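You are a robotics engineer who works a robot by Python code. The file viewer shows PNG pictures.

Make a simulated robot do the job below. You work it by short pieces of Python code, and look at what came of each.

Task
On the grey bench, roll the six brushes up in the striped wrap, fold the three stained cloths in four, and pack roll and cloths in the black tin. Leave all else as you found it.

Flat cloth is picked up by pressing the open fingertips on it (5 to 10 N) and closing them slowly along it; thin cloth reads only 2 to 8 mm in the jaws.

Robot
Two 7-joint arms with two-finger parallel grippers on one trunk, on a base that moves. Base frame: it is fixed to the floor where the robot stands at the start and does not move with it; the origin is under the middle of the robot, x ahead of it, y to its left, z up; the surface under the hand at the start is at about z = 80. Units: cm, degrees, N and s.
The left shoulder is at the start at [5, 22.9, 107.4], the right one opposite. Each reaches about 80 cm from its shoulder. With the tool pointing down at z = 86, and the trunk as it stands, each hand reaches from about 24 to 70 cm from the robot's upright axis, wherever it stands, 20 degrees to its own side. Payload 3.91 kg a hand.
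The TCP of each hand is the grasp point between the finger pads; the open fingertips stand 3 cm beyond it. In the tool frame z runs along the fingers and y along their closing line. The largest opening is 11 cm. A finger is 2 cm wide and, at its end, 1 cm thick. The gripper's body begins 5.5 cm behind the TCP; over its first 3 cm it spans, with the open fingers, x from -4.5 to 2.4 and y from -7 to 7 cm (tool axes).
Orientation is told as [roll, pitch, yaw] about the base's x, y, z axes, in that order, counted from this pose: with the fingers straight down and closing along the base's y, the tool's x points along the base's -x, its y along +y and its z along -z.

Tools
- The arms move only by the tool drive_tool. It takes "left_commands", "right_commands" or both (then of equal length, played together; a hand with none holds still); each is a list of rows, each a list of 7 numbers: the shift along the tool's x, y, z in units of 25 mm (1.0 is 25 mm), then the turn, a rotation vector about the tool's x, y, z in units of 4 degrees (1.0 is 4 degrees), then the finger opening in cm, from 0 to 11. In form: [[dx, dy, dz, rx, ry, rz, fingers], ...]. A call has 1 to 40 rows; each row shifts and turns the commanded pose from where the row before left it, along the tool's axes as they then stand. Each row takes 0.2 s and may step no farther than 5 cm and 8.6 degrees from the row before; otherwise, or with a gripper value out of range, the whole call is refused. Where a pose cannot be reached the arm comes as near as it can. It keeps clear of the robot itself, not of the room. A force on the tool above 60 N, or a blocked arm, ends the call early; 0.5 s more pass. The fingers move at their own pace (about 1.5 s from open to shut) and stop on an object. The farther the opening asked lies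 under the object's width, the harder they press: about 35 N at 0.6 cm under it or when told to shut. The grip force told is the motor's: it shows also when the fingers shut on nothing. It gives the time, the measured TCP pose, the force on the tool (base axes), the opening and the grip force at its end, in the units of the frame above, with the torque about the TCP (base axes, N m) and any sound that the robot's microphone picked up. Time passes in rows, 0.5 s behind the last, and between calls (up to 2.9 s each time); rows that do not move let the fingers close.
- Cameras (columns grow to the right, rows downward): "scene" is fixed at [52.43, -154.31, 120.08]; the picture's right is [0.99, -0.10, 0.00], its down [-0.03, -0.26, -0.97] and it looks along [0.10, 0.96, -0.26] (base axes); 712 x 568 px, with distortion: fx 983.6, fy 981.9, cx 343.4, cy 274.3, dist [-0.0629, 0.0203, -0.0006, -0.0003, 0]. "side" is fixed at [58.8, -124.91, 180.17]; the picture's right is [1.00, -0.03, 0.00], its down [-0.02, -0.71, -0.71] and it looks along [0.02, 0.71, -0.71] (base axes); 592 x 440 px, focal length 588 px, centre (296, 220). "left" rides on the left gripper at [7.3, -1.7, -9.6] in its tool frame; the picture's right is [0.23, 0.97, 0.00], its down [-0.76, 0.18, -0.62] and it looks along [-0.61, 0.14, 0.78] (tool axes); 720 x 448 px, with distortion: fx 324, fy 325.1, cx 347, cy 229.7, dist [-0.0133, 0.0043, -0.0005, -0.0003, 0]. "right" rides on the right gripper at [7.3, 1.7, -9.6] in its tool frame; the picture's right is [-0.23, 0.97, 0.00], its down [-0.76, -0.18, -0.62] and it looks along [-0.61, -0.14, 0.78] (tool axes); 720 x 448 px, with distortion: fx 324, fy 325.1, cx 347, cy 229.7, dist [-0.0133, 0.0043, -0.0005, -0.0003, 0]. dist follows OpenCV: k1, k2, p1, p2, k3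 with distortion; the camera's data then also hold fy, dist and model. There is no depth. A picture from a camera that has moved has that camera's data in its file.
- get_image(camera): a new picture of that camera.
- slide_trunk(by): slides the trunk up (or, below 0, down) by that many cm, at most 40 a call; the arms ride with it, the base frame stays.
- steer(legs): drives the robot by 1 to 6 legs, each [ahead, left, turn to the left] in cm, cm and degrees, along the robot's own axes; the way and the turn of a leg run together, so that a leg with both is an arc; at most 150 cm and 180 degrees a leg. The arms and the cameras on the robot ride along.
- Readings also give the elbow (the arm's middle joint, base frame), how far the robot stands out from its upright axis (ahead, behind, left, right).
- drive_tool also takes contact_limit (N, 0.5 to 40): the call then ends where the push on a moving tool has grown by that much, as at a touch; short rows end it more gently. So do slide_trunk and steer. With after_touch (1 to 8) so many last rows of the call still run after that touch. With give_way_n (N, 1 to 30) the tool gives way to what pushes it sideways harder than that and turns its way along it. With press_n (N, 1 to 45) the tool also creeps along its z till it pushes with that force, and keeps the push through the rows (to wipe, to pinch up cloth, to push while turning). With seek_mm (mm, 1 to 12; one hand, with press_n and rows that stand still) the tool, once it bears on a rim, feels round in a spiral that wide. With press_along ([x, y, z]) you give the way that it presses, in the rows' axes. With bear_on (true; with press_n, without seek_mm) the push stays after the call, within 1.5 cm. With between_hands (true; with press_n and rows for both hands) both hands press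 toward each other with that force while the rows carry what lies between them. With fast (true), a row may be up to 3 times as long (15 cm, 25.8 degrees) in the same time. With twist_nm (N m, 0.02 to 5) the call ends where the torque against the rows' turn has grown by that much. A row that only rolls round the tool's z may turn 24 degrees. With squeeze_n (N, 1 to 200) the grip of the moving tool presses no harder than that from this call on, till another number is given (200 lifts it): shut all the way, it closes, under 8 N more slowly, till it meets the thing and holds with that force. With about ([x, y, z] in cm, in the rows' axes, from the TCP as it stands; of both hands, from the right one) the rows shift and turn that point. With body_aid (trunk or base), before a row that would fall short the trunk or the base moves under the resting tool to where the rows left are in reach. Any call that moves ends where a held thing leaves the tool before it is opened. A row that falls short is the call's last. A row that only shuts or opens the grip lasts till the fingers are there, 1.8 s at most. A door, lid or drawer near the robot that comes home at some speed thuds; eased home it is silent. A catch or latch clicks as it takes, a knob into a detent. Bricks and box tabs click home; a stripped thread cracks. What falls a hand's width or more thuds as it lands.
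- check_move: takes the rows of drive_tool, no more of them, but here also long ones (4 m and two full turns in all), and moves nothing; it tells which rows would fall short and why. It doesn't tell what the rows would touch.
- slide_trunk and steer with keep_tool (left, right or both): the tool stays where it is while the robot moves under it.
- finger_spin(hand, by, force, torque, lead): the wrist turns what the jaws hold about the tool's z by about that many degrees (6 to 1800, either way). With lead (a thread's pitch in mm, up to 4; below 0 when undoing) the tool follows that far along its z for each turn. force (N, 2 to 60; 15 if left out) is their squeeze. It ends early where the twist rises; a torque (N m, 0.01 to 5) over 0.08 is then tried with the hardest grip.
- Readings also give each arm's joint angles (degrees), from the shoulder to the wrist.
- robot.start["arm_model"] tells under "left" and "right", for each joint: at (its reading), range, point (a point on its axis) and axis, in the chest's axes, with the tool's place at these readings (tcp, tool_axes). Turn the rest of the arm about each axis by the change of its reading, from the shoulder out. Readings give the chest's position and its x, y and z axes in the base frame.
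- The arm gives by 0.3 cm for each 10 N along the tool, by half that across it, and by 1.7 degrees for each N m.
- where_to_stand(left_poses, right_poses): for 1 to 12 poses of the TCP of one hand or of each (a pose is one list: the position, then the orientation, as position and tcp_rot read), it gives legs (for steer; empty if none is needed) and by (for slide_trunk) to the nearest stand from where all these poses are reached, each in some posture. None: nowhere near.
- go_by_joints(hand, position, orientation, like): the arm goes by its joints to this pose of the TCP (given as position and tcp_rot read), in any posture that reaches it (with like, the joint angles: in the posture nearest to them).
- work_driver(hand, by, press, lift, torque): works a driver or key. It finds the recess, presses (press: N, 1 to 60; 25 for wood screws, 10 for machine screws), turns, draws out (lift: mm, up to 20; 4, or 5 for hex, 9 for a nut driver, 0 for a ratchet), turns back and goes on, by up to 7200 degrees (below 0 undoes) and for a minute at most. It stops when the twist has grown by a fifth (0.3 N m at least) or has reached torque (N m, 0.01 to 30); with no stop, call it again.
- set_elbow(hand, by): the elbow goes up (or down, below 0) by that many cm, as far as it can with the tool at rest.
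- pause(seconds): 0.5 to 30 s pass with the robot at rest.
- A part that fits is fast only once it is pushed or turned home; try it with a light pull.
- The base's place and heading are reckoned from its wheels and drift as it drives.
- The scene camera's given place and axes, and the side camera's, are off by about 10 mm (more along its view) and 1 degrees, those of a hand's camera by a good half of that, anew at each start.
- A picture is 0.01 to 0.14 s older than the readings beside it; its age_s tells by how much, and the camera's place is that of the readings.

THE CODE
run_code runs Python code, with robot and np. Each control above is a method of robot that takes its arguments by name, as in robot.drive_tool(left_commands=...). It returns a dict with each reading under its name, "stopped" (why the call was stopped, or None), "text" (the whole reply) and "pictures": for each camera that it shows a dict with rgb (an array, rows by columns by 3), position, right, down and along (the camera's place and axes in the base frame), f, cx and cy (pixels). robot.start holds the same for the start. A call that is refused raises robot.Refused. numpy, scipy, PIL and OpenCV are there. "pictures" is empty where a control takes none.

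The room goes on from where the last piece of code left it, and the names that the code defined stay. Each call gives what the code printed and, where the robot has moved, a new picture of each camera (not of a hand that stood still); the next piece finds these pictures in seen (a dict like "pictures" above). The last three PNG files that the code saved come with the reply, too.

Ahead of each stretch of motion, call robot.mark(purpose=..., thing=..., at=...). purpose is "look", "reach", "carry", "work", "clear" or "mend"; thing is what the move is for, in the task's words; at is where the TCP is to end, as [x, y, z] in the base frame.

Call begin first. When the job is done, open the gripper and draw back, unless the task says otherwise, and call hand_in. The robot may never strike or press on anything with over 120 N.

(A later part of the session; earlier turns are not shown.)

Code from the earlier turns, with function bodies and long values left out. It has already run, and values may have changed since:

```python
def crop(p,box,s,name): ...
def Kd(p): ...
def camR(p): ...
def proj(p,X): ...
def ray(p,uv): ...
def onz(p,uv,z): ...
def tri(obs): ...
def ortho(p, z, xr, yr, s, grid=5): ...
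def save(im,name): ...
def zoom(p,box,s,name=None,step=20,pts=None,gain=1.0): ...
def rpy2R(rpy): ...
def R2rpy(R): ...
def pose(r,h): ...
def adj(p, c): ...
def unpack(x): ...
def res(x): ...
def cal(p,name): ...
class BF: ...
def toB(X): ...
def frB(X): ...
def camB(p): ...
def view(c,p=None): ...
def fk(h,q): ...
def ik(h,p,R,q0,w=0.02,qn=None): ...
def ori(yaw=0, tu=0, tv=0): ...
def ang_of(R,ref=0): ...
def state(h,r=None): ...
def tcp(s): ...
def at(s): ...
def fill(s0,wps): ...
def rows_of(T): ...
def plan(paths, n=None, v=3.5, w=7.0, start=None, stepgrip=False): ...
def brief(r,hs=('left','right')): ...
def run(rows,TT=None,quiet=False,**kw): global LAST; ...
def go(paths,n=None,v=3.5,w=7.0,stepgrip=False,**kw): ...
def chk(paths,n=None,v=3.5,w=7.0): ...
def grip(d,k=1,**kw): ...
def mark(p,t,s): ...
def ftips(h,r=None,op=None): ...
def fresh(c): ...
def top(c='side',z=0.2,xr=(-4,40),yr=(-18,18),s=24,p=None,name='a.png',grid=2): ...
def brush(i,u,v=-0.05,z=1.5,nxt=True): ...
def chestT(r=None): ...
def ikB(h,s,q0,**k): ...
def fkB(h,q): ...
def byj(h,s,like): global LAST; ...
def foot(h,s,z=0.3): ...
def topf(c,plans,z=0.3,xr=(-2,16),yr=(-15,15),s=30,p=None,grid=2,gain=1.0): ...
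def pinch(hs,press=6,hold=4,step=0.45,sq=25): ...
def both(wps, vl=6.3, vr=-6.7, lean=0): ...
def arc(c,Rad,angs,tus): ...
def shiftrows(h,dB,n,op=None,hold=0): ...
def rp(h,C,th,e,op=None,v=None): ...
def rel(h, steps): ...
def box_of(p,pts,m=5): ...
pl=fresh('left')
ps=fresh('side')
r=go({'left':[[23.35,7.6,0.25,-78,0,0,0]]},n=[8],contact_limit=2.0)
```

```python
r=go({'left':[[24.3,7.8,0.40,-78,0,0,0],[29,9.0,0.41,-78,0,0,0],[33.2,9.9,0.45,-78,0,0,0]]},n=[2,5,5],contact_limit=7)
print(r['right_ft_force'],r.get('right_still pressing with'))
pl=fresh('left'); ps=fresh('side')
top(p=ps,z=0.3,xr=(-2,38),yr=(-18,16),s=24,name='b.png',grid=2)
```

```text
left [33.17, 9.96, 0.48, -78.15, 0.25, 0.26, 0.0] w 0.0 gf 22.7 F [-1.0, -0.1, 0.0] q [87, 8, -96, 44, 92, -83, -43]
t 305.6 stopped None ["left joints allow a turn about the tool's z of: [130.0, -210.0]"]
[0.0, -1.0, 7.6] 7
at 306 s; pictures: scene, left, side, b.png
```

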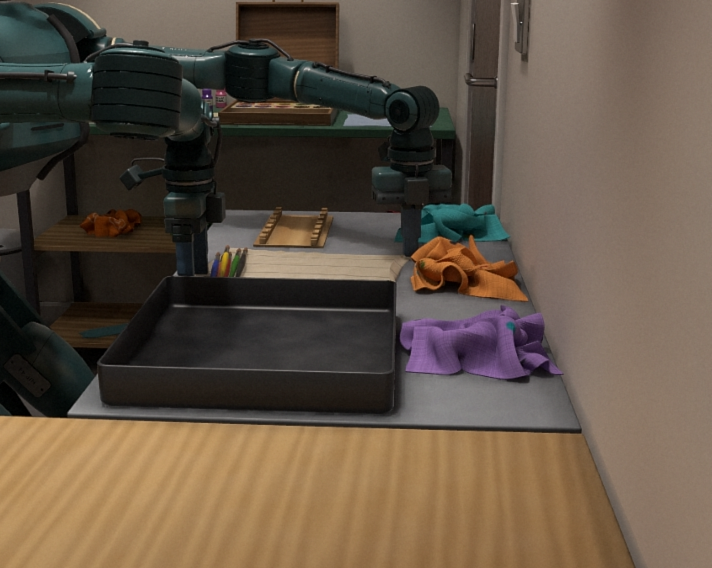

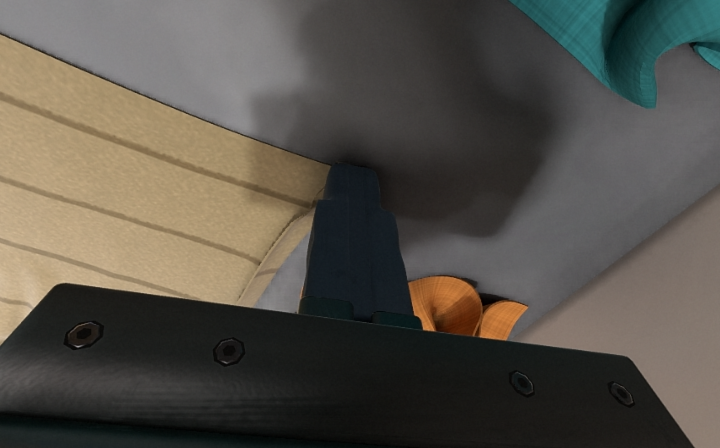

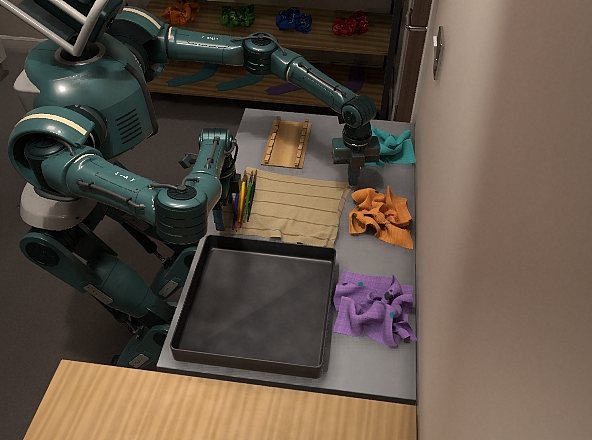

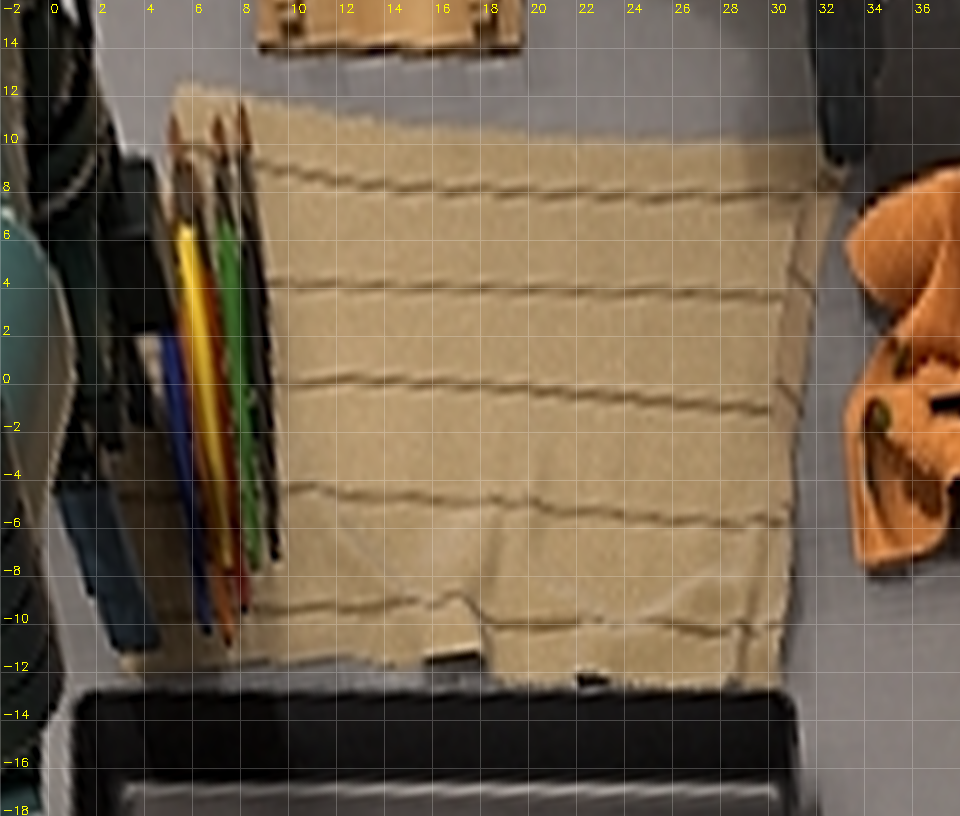

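```python
r=go({'left':[[35.3,10.4,0.46,-78,2,0,0]]},n=[3],contact_limit=7)
mark('mend','brushes',[1.2,6.5,2.5,-90,0,-5,3.0])
r=go({'left':[[34.2,10.6,3.5,-79,2,0,0],[18,9.5,6.5,-85,0,-3,1.8],[3.5,7.5,5,-90,0,-5,3.0],[1.2,6.8,2.6,-90,0,-5,3.0]]},n=[2,None,None,None])
pl=fresh('left'); ps=fresh('side'); pr=fresh('right')
top(p=ps,z=0.3,xr=(-2,38),yr=(-18,16),s=24,name='b.png',grid=2)
save(topf('left',[],z=0.5,xr=(-2,14),yr=(-4,15),s=45,p=pl,gain=1.2),'a.png')
save(topf('right',[],z=0.5,xr=(-2,14),yr=(-14,14),s=36,p=pr,gain=1.4),'c.png')
```

```text
left [35.32, 10.4, 0.46, -77.74, 1.89, -0.2, 0.0] w 0.0 gf 22.7 F [-0.5, 0.0, -0.1] q [86, 5, -95, 34, 92, -82, -48]
t 306.8 stopped None ["left joints allow a turn about the tool's z of: [120.0, -220.0]"]
left [1.15, 6.84, 2.59, -90.24, 0.08, -4.9, 3.0] w 3.08 gf 0.1 F [-0.7, -0.0, 0.0] q [92, 34, -99, 132, 85, -78, 8]
t 310.1 stopped None ["left joints allow a turn about the tool's z of: [180.0, -160.0]"]
at 310 s; pictures: scene, left, side, b.png, a.png, c.png
```

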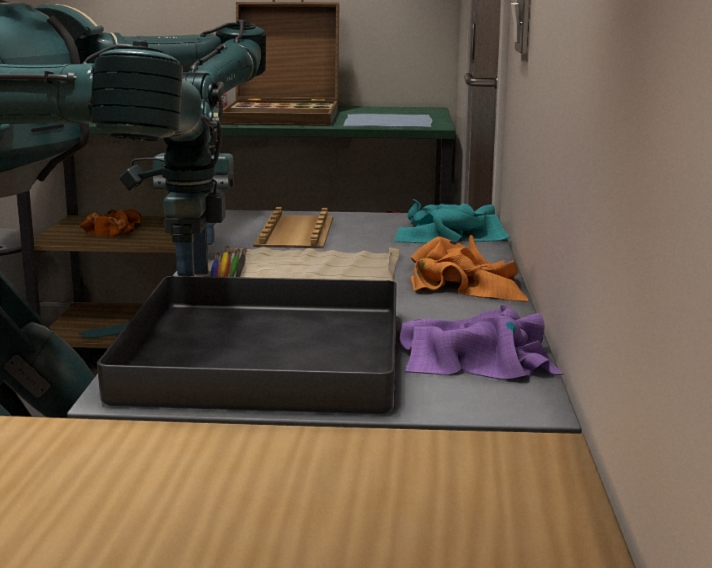

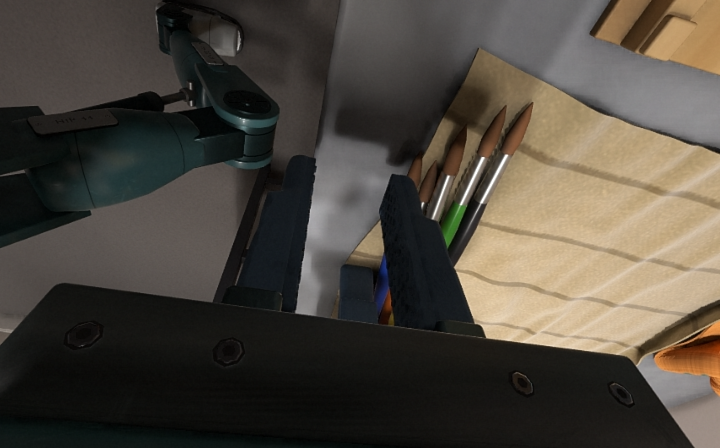

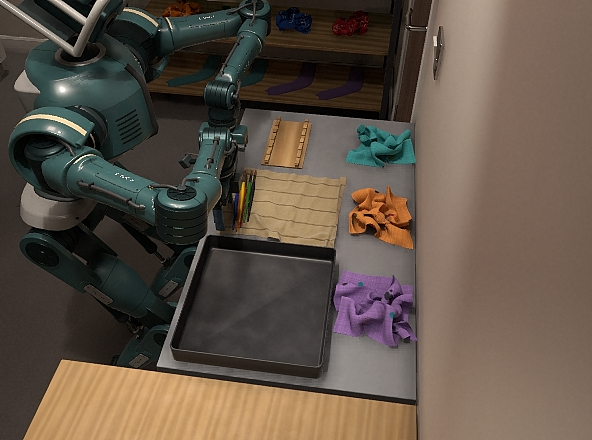

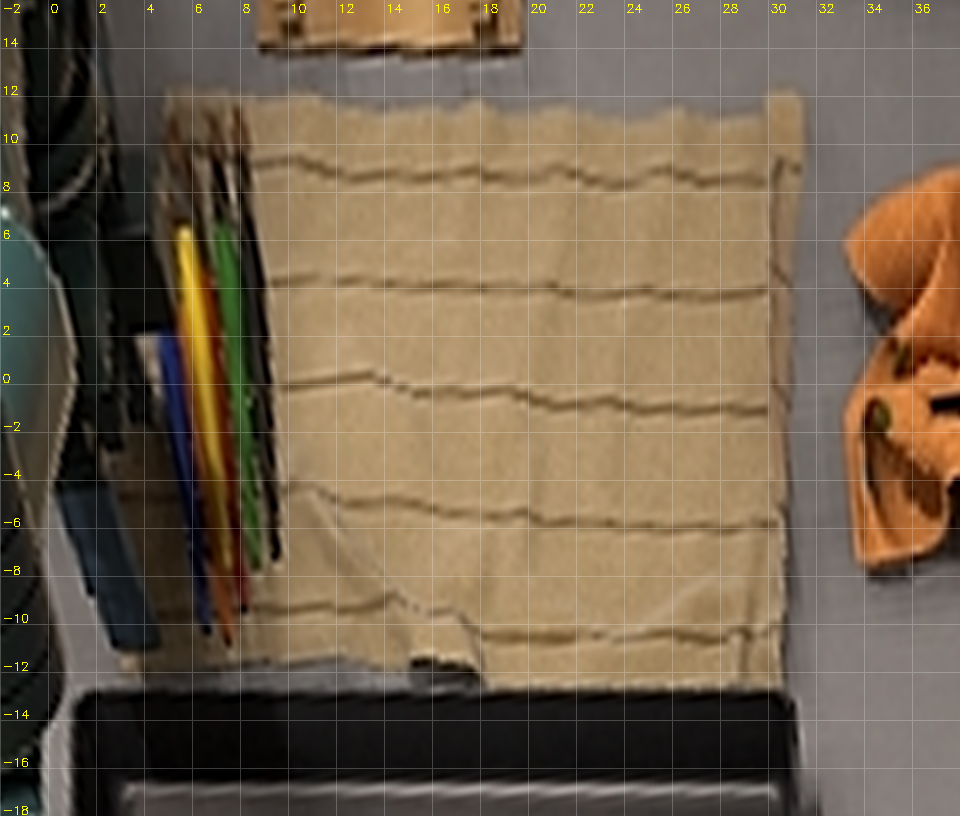

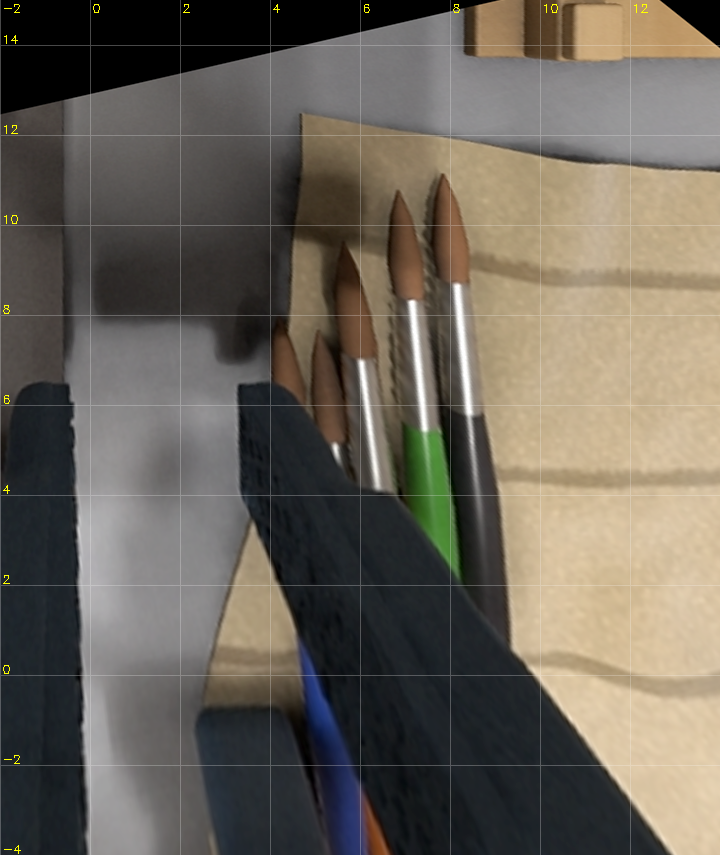

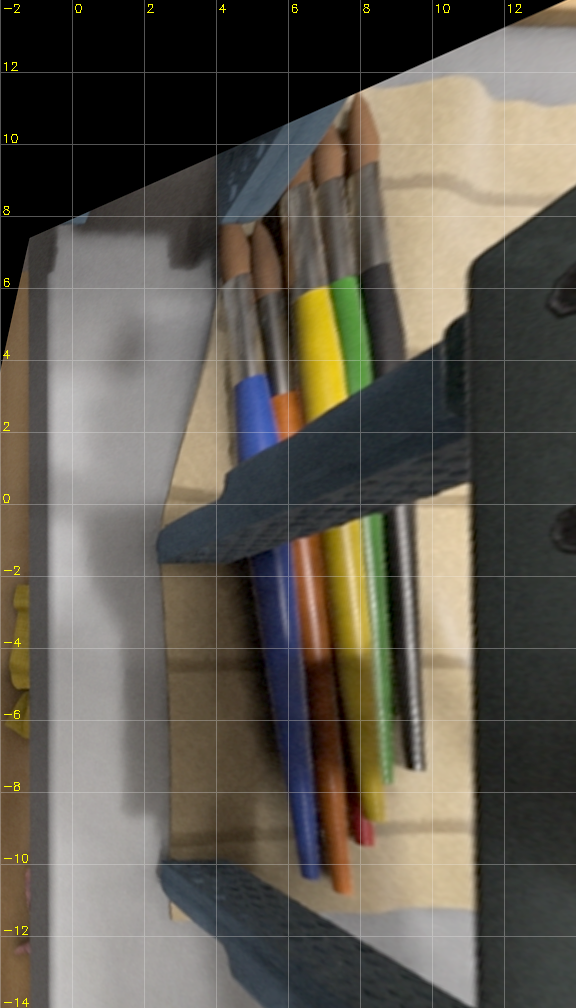

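```python
mark('mend','brushes',[7.3,10.4,0.53,-90,0,0,0])
r=go({'left':[[5.5,11.3,3.0,-90,0,-2,0],[7.3,12.5,1.7,-90,0,0,0],[7.3,12.5,0.55,-90,0,0,0]]},n=[4,3,3],stepgrip=True)
r=go({'left':[[7.5,10.4,0.53,-90,0,0,0]]},n=[4],contact_limit=3)
pl=fresh('left')
print(chk({'left':[[7.0,10.8,2.4,-90,0,-2,1.0],[3,6,3,-90,0,-11,3],[1.8,4.2,1.9,-90,0,-13,3],[1.8,4.2,0.65,-90,0,-13,3],[6.8,4.2,0.65,-90,0,-13,3]]})['text'])
save(topf('left',[],z=0.6,xr=(-2,14),yr=(-4,15),s=45,p=pl,gain=1.2),'a.png')
save(topf('right',[[1.8,4.2,0.65,-90,0,-13,3]],z=0.6,xr=(-2,14),yr=(-14,14),s=36,p=fresh('right'),gain=1.4),'c.png')
```

```text
left [7.34, 12.53, 0.45, -89.85, -0.1, 0.1, 0.0] w 0.0 gf 25.2 F [-0.7, -0.0, 0.8] q [92, 40, -103, 122, 85, -79, -7]
t 312.5 stopped None ["left joints allow a turn about the tool's z of: [160.0, -180.0]"]
left [7.54, 10.4, 0.54, -89.85, -0.2, 0.1, 0.0] w 0.0 gf 24.6 F [-0.6, 0.1, -0.1] q [91, 36, -102, 120, 85, -80, -5]
t 313.9 stopped None ["left joints allow a turn about the tool's z of: [160.0, -180.0]"]
9 rows: every row is in reach
every row is in reach
at 314 s; pictures: scene, left, side, a.png, c.png
```

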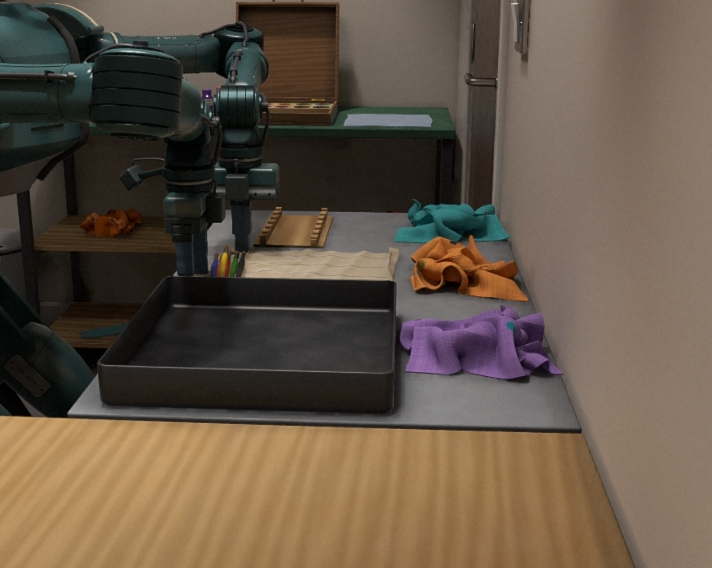

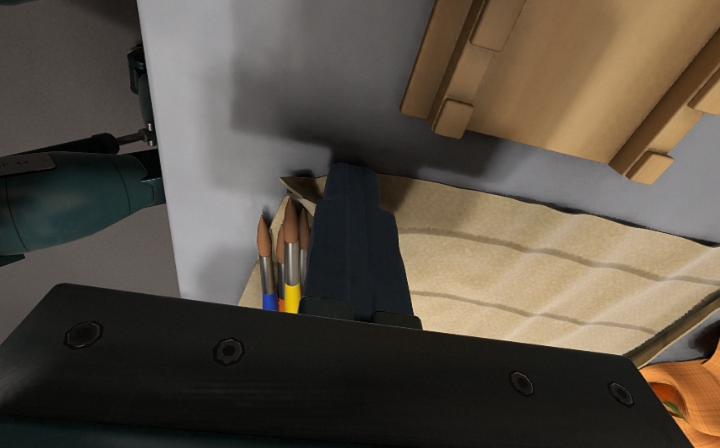

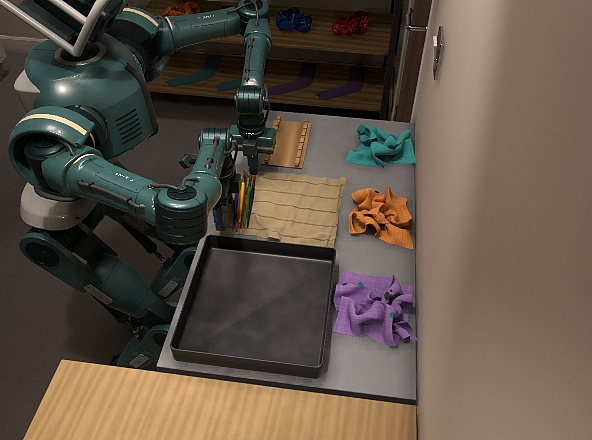

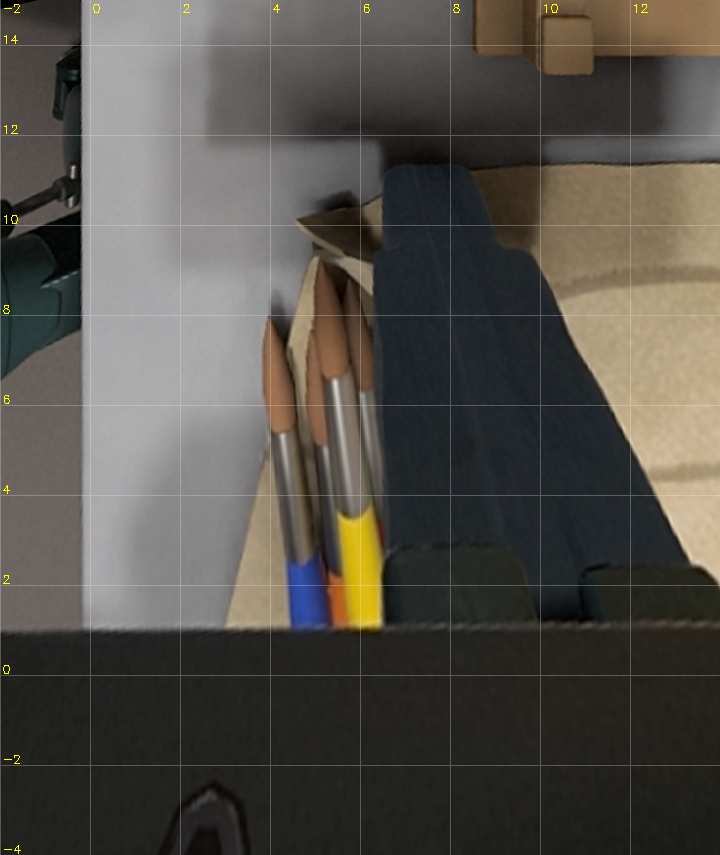

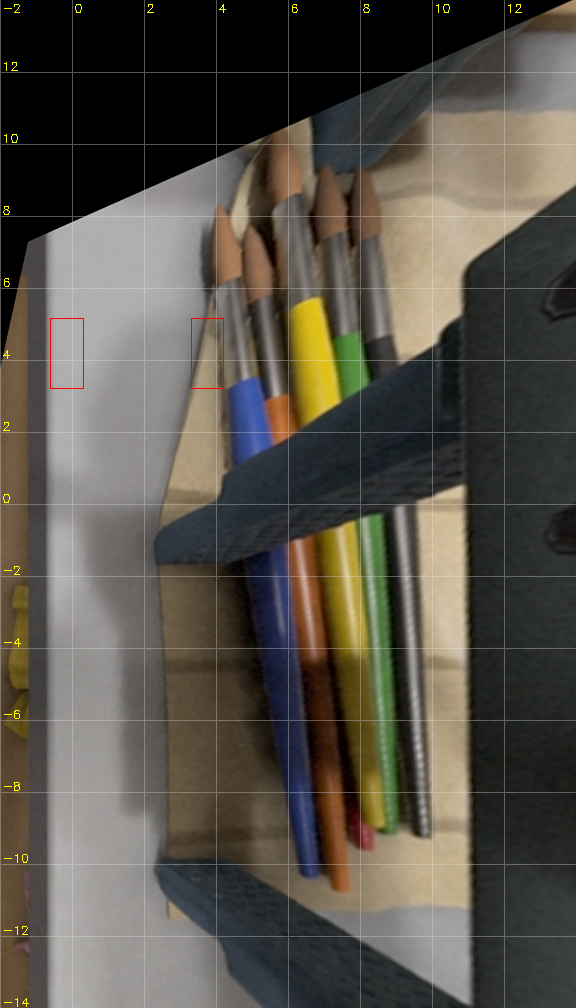

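```python
mark('mend','striped wrap',[6.9,12.9,0.5,-90,0,0,0])
r=go({'left':[[6.9,12.9,0.48,-90,0,0,0]]},n=[4],contact_limit=4)
mark('mend','brushes',[1.6,4.2,0.65,-90,0,-13,3])
r=go({'left':[[6.2,13.0,2.0,-90,0,-2,0],[2.4,7,3,-90,0,-10,2.5],[1.5,4.2,2.0,-90,0,-13,3]]},n=[2,4,3])
pl=fresh('left')
save(topf('left',[[1.5,4.2,0.65,-90,0,-13,3]],z=0.5,xr=(-2,14),yr=(-4,15),s=45,p=pl,gain=1.2),'a.png')
save(topf('right',[[1.5,4.2,0.65,-90,0,-13,3]],z=0.6,xr=(-2,14),yr=(-14,14),s=36,p=fresh('right'),gain=1.4),'c.png')
```

```text
left [6.9, 12.89, 0.48, -90.45, -0.0, 0.0, 0.0] w 0.0 gf 25.2 F [-0.5, -0.3, 0.2] q [92, 41, -103, 124, 84, -80, -7]
t 315.4 stopped None ["left joints allow a turn about the tool's z of: [160.0, -180.0]"]
left [1.53, 4.16, 2.03, -89.75, 0.45, -13.4, 3.0] w 3.1 gf 0.0 F [-0.5, 0.1, -0.1] q [88, 35, -99, 132, 80, -70, 8]
t 317.8 stopped None ["left joints allow a turn about the tool's z of: [170.0, -170.0]"]
at 318 s; pictures: scene, left, side, a.png, c.png
```

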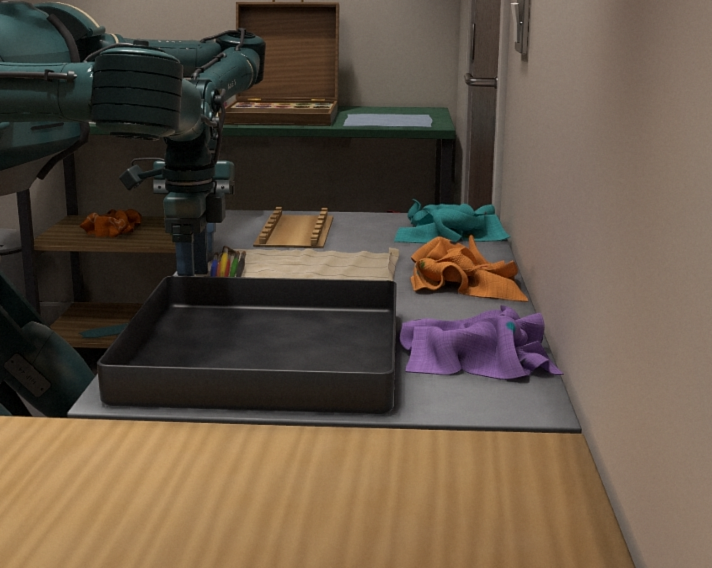

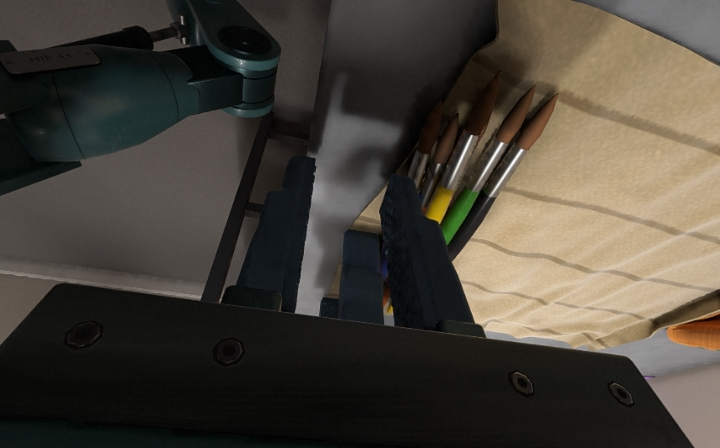

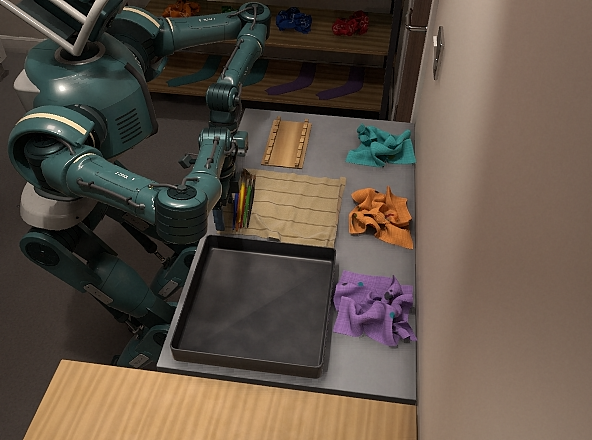

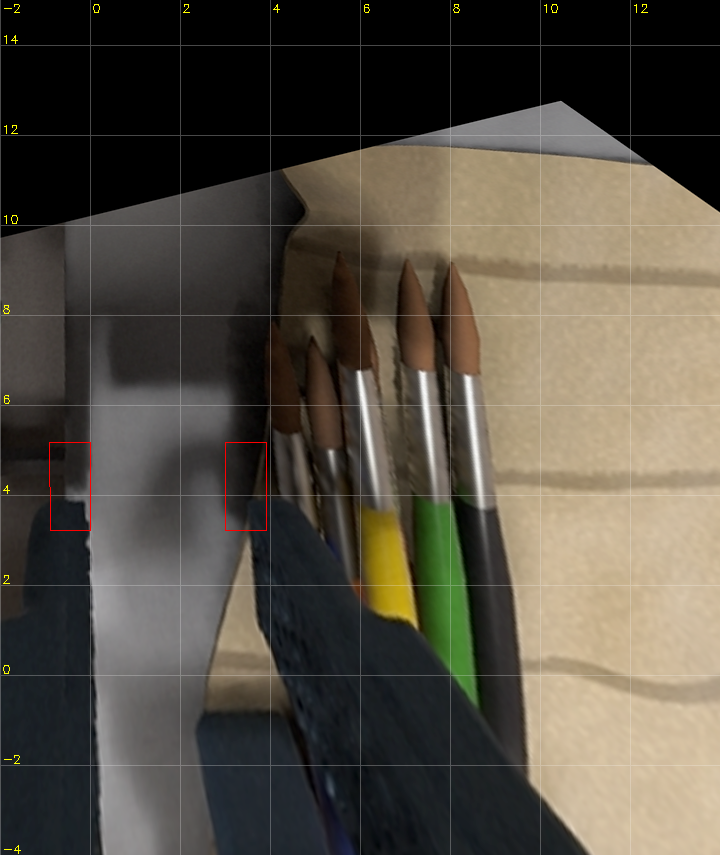

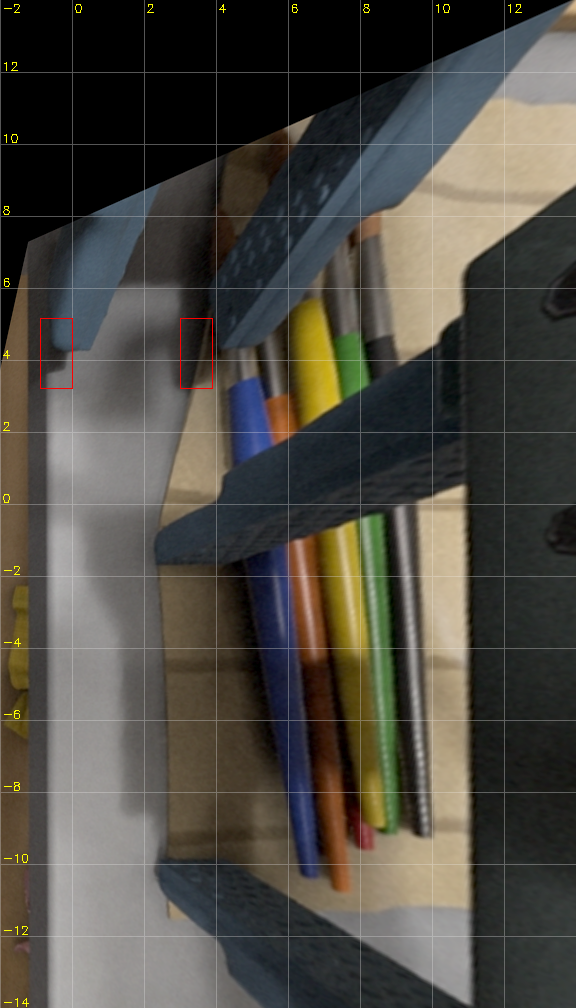

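```python
mark('mend','brushes',[6.6,4.2,0.76,-90,0,-12,3])
r=go({'left':[[1.5,4.2,0.8,-90,0,-12,3],[3.5,4.2,0.76,-90,0,-12,3],[6.3,4.2,0.76,-90,0,-12,3]]},n=[4,4,5],contact_limit=3)
pl=fresh('left')
save(topf('left',[],z=0.5,xr=(-2,16),yr=(-4,15),s=45,p=pl,gain=1.2),'a.png')
save(topf('right',[],z=0.6,xr=(-2,16),yr=(-14,14),s=36,p=fresh('right'),gain=1.4),'c.png')
top(p=fresh('side'),z=0.3,xr=(-2,38),yr=(-18,16),s=24,name='b.png',grid=2)
```

```text
left [6.34, 4.23, 0.74, -90.2, -0.24, -12.0, 3.0] w 3.1 gf 0.1 F [-0.9, 0.4, -0.1] q [87, 34, -99, 121, 83, -70, -2]
t 321.1 stopped None ["left joints allow a turn about the tool's z of: [170.0, -170.0]"]
at 321 s; pictures: scene, left, side, a.png, c.png, b.png
```

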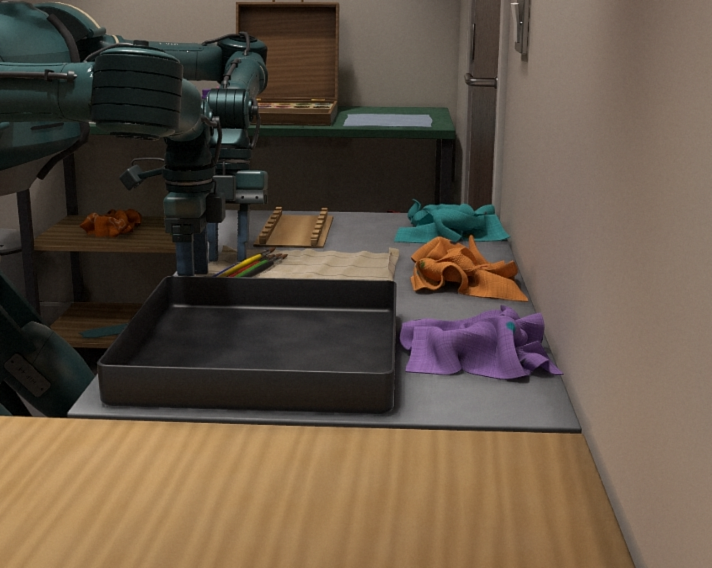

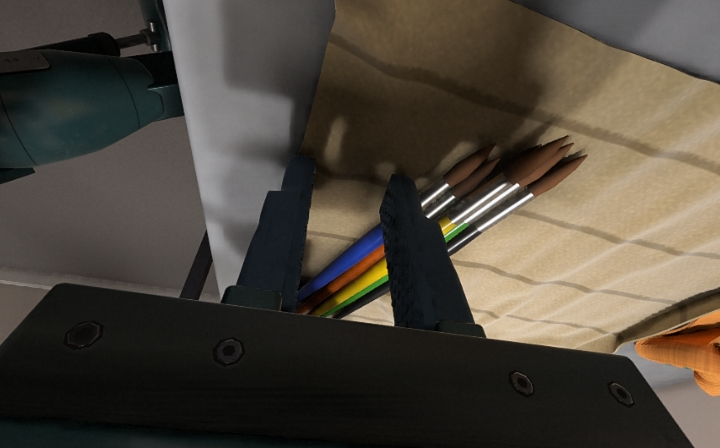

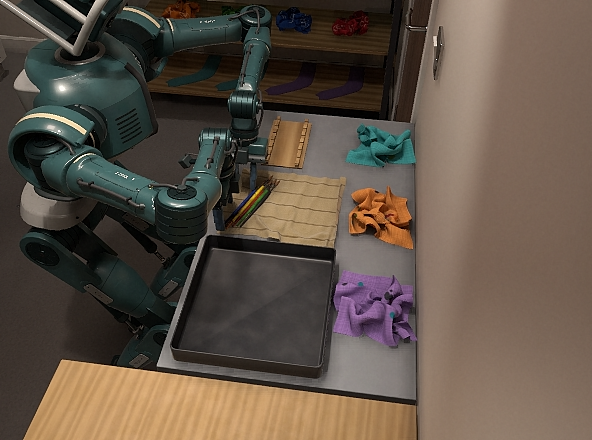

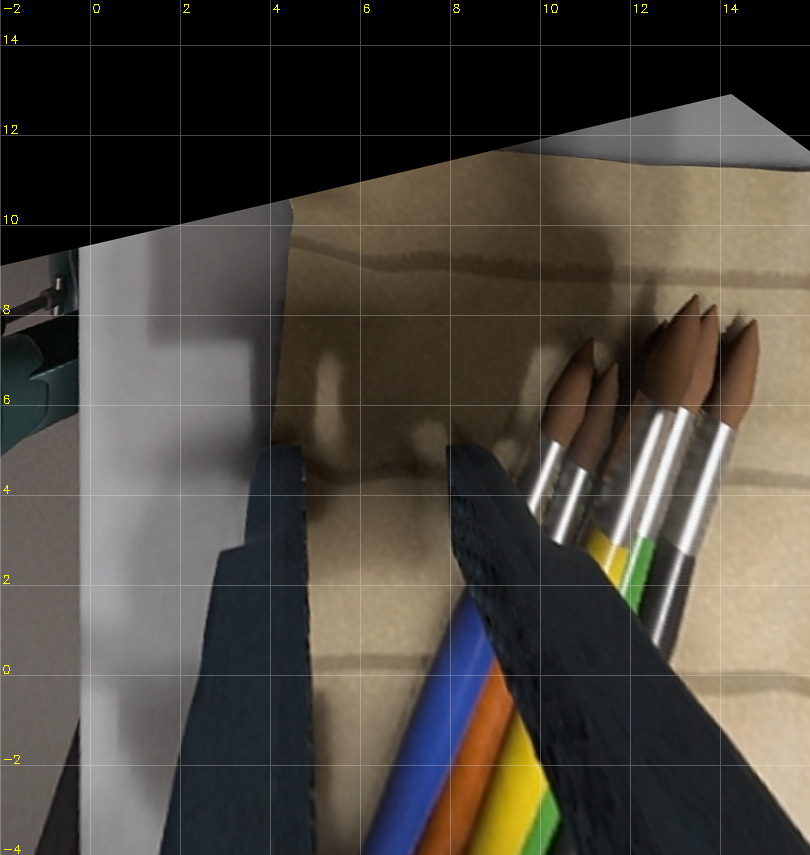

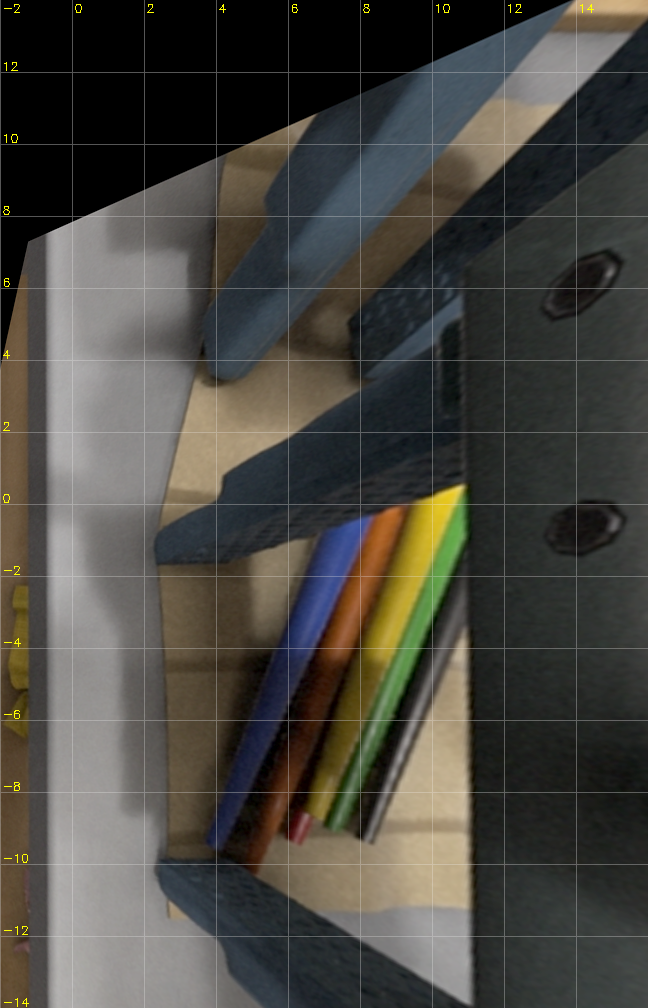

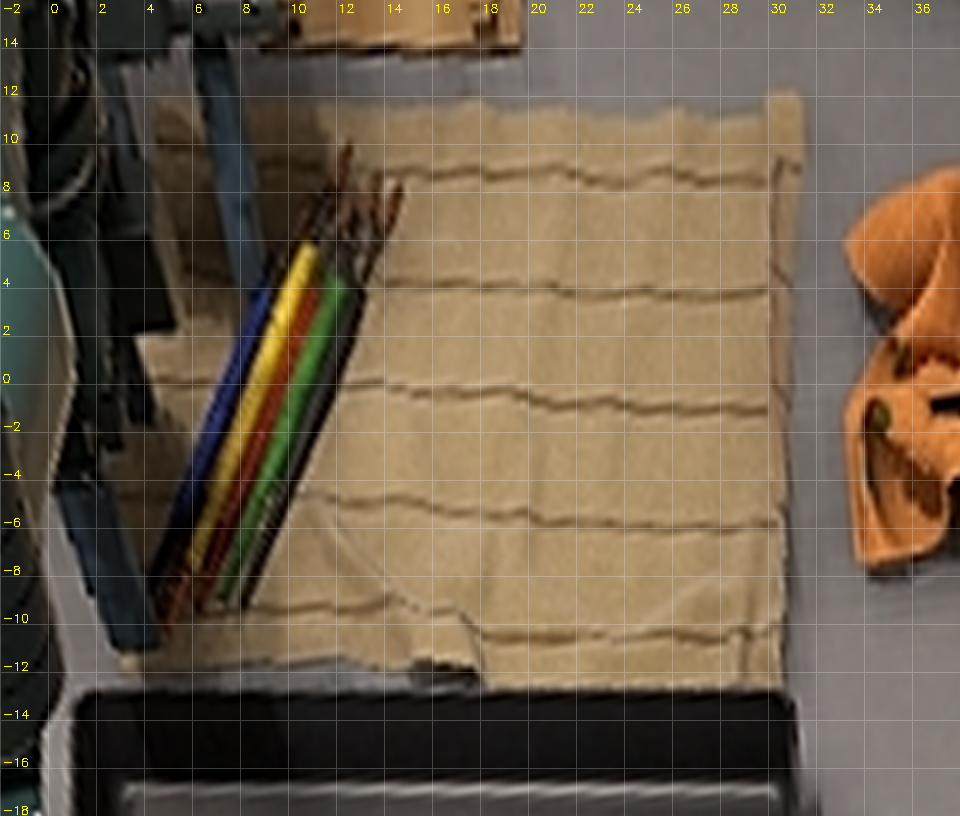

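```python
mark('reach','striped wrap',[6.25,7,0.5,-90,0,-7,3])
r=go({'left':[[6.2,5.4,1.05,-90,0,-9,3],[6.25,7,0.72,-90,0,-6,3]]},n=[2,3])
r=pinch(['left'],press=5.5)
print(state('left'),r['right_ft_force'])
pl=fresh('left')
save(topf('left',[],z=0.5,xr=(-2,16),yr=(-4,15),s=45,p=pl,gain=1.2),'a.png')
save(topf('right',[],z=0.6,xr=(-2,16),yr=(-14,14),s=36,p=fresh('right'),gain=1.4),'c.png')
```

```text
left [6.17, 6.97, 0.72, -89.86, -0.09, -5.9, 3.0] w 3.1 gf 0.0 F [-0.7, -0.1, -0.2] q [89, 34, -100, 122, 84, -76, -1]
t 322.4 stopped None ["left joints allow a turn about the tool's z of: [170.0, -170.0]"]
left [6.19, 6.88, 0.52, -89.96, -0.1, -6.0, 0.0] w 0.24 gf 21.1 F [-0.9, -0.9, 6.2] q [89, 34, -100, 122, 84, -75, -2]
t 326.8 stopped None ["left joints allow a turn about the tool's z of: [170.0, -170.0]"]
[  6.1906815    6.87568056   0.51643886 -89.96023507  -0.09529559
  -6.00007628   0.        ] [0.1, -0.2, 7.1]
at 327 s; pictures: scene, left, side, a.png, c.png
```

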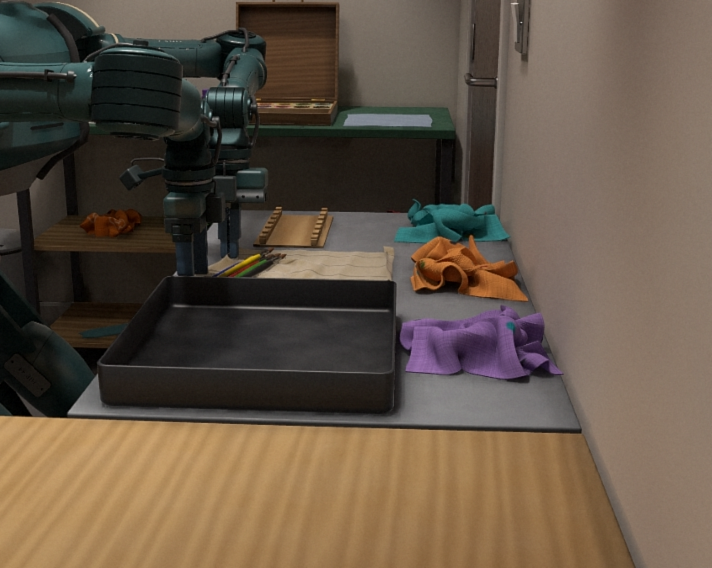

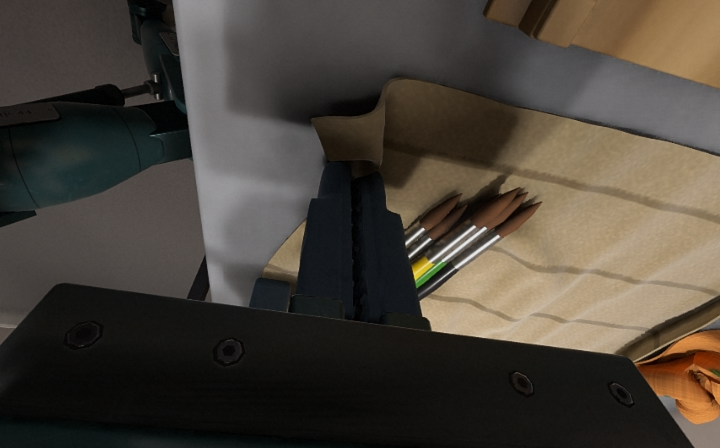

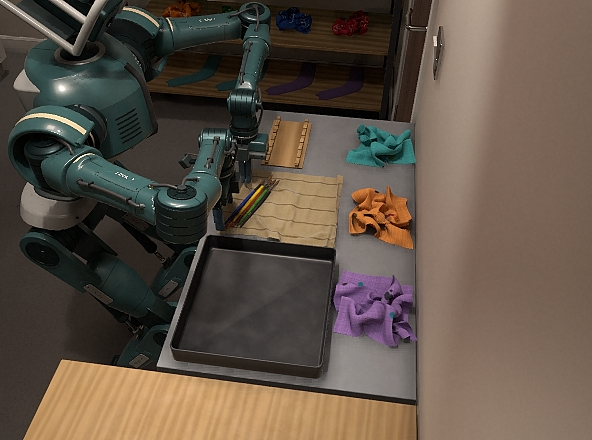

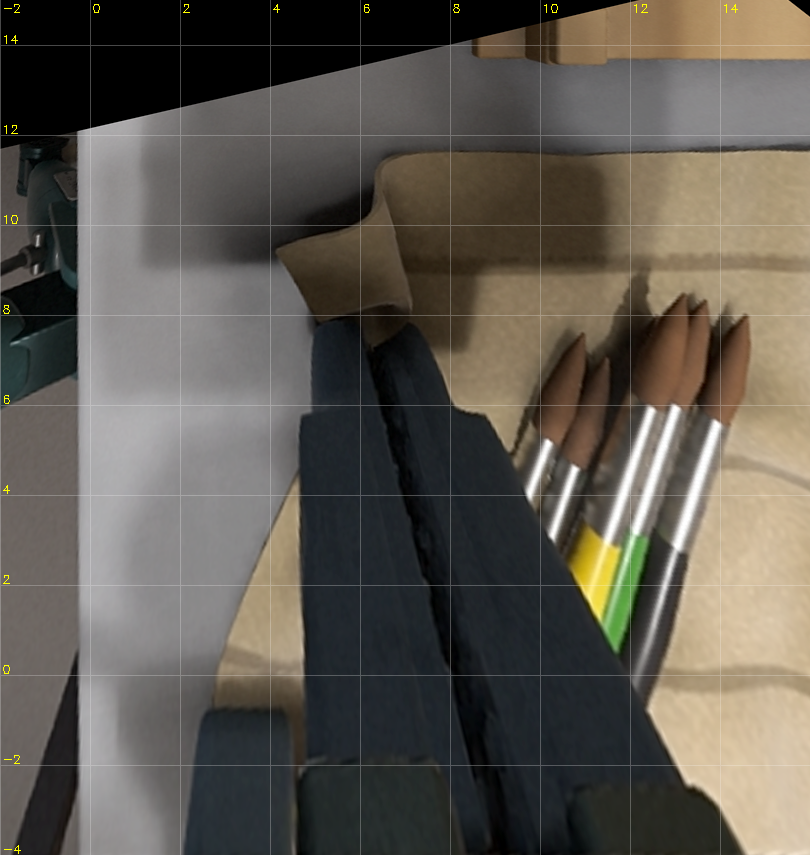

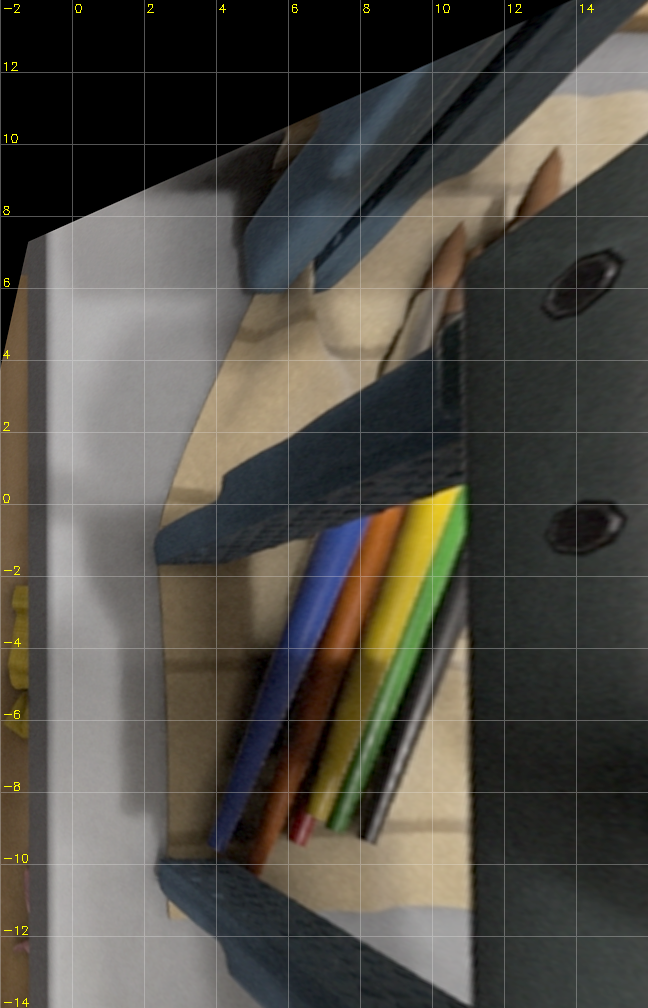

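```python
mark('mend','brushes',[8.4,-4.6,0.5,0,0,0,6.0])
P1={'right':[[3.5,-5.77,0.8,0,0,0,8.4],[2.2,-5.4,0.8,0,0,0,7.8],[2.4,-4.6,0.55,0,0,0,6.0]]}
P2={'right':[[8.4,-4.6,0.5,0,0,0,6.0]]}
print(chk({'right':P1['right']+P2['right']})['text'])
r=go(P1,n=[2,2,3],squeeze_n=25)
r=go(P2,n=[10],contact_limit=3)
print(r['left_ft_force'])
save(topf('left',[],z=0.5,xr=(-2,16),yr=(-4,15),s=45,p=fresh('left'),gain=1.2),'a.png')
save(topf('right',[],z=0.6,xr=(-2,16),yr=(-14,14),s=36,p=fresh('right'),gain=1.4),'c.png')
top(p=fresh('side'),z=0.3,xr=(-2,38),yr=(-18,16),s=24,name='b.png',grid=2)
```

```text
7 rows: every row is in reach
every row is in reach
right [2.33, -4.71, 0.36, 0.35, -0.1, 0.1, 6.0] w 5.99 gf 0.0 F [0.3, 0.0, 0.0] q [93, 24, -105, 125, 85, -77, 100]
t 328.5 stopped None ["right joints allow a turn about the tool's z of: [70.0, -270.0]"]
right [8.38, -4.55, 0.46, -0.05, -0.2, 0.1, 6.0] w 5.99 gf 0.2 F [-0.4, 0.6, -0.2] q [92, 24, -103, 113, 88, -78, 89]
t 331.5 stopped None ["right joints allow a turn about the tool's z of: [80.0, -260.0]"]
[-1.2, 0.6, 6.8]
at 332 s; pictures: scene, right, side, a.png, c.png, b.png
```

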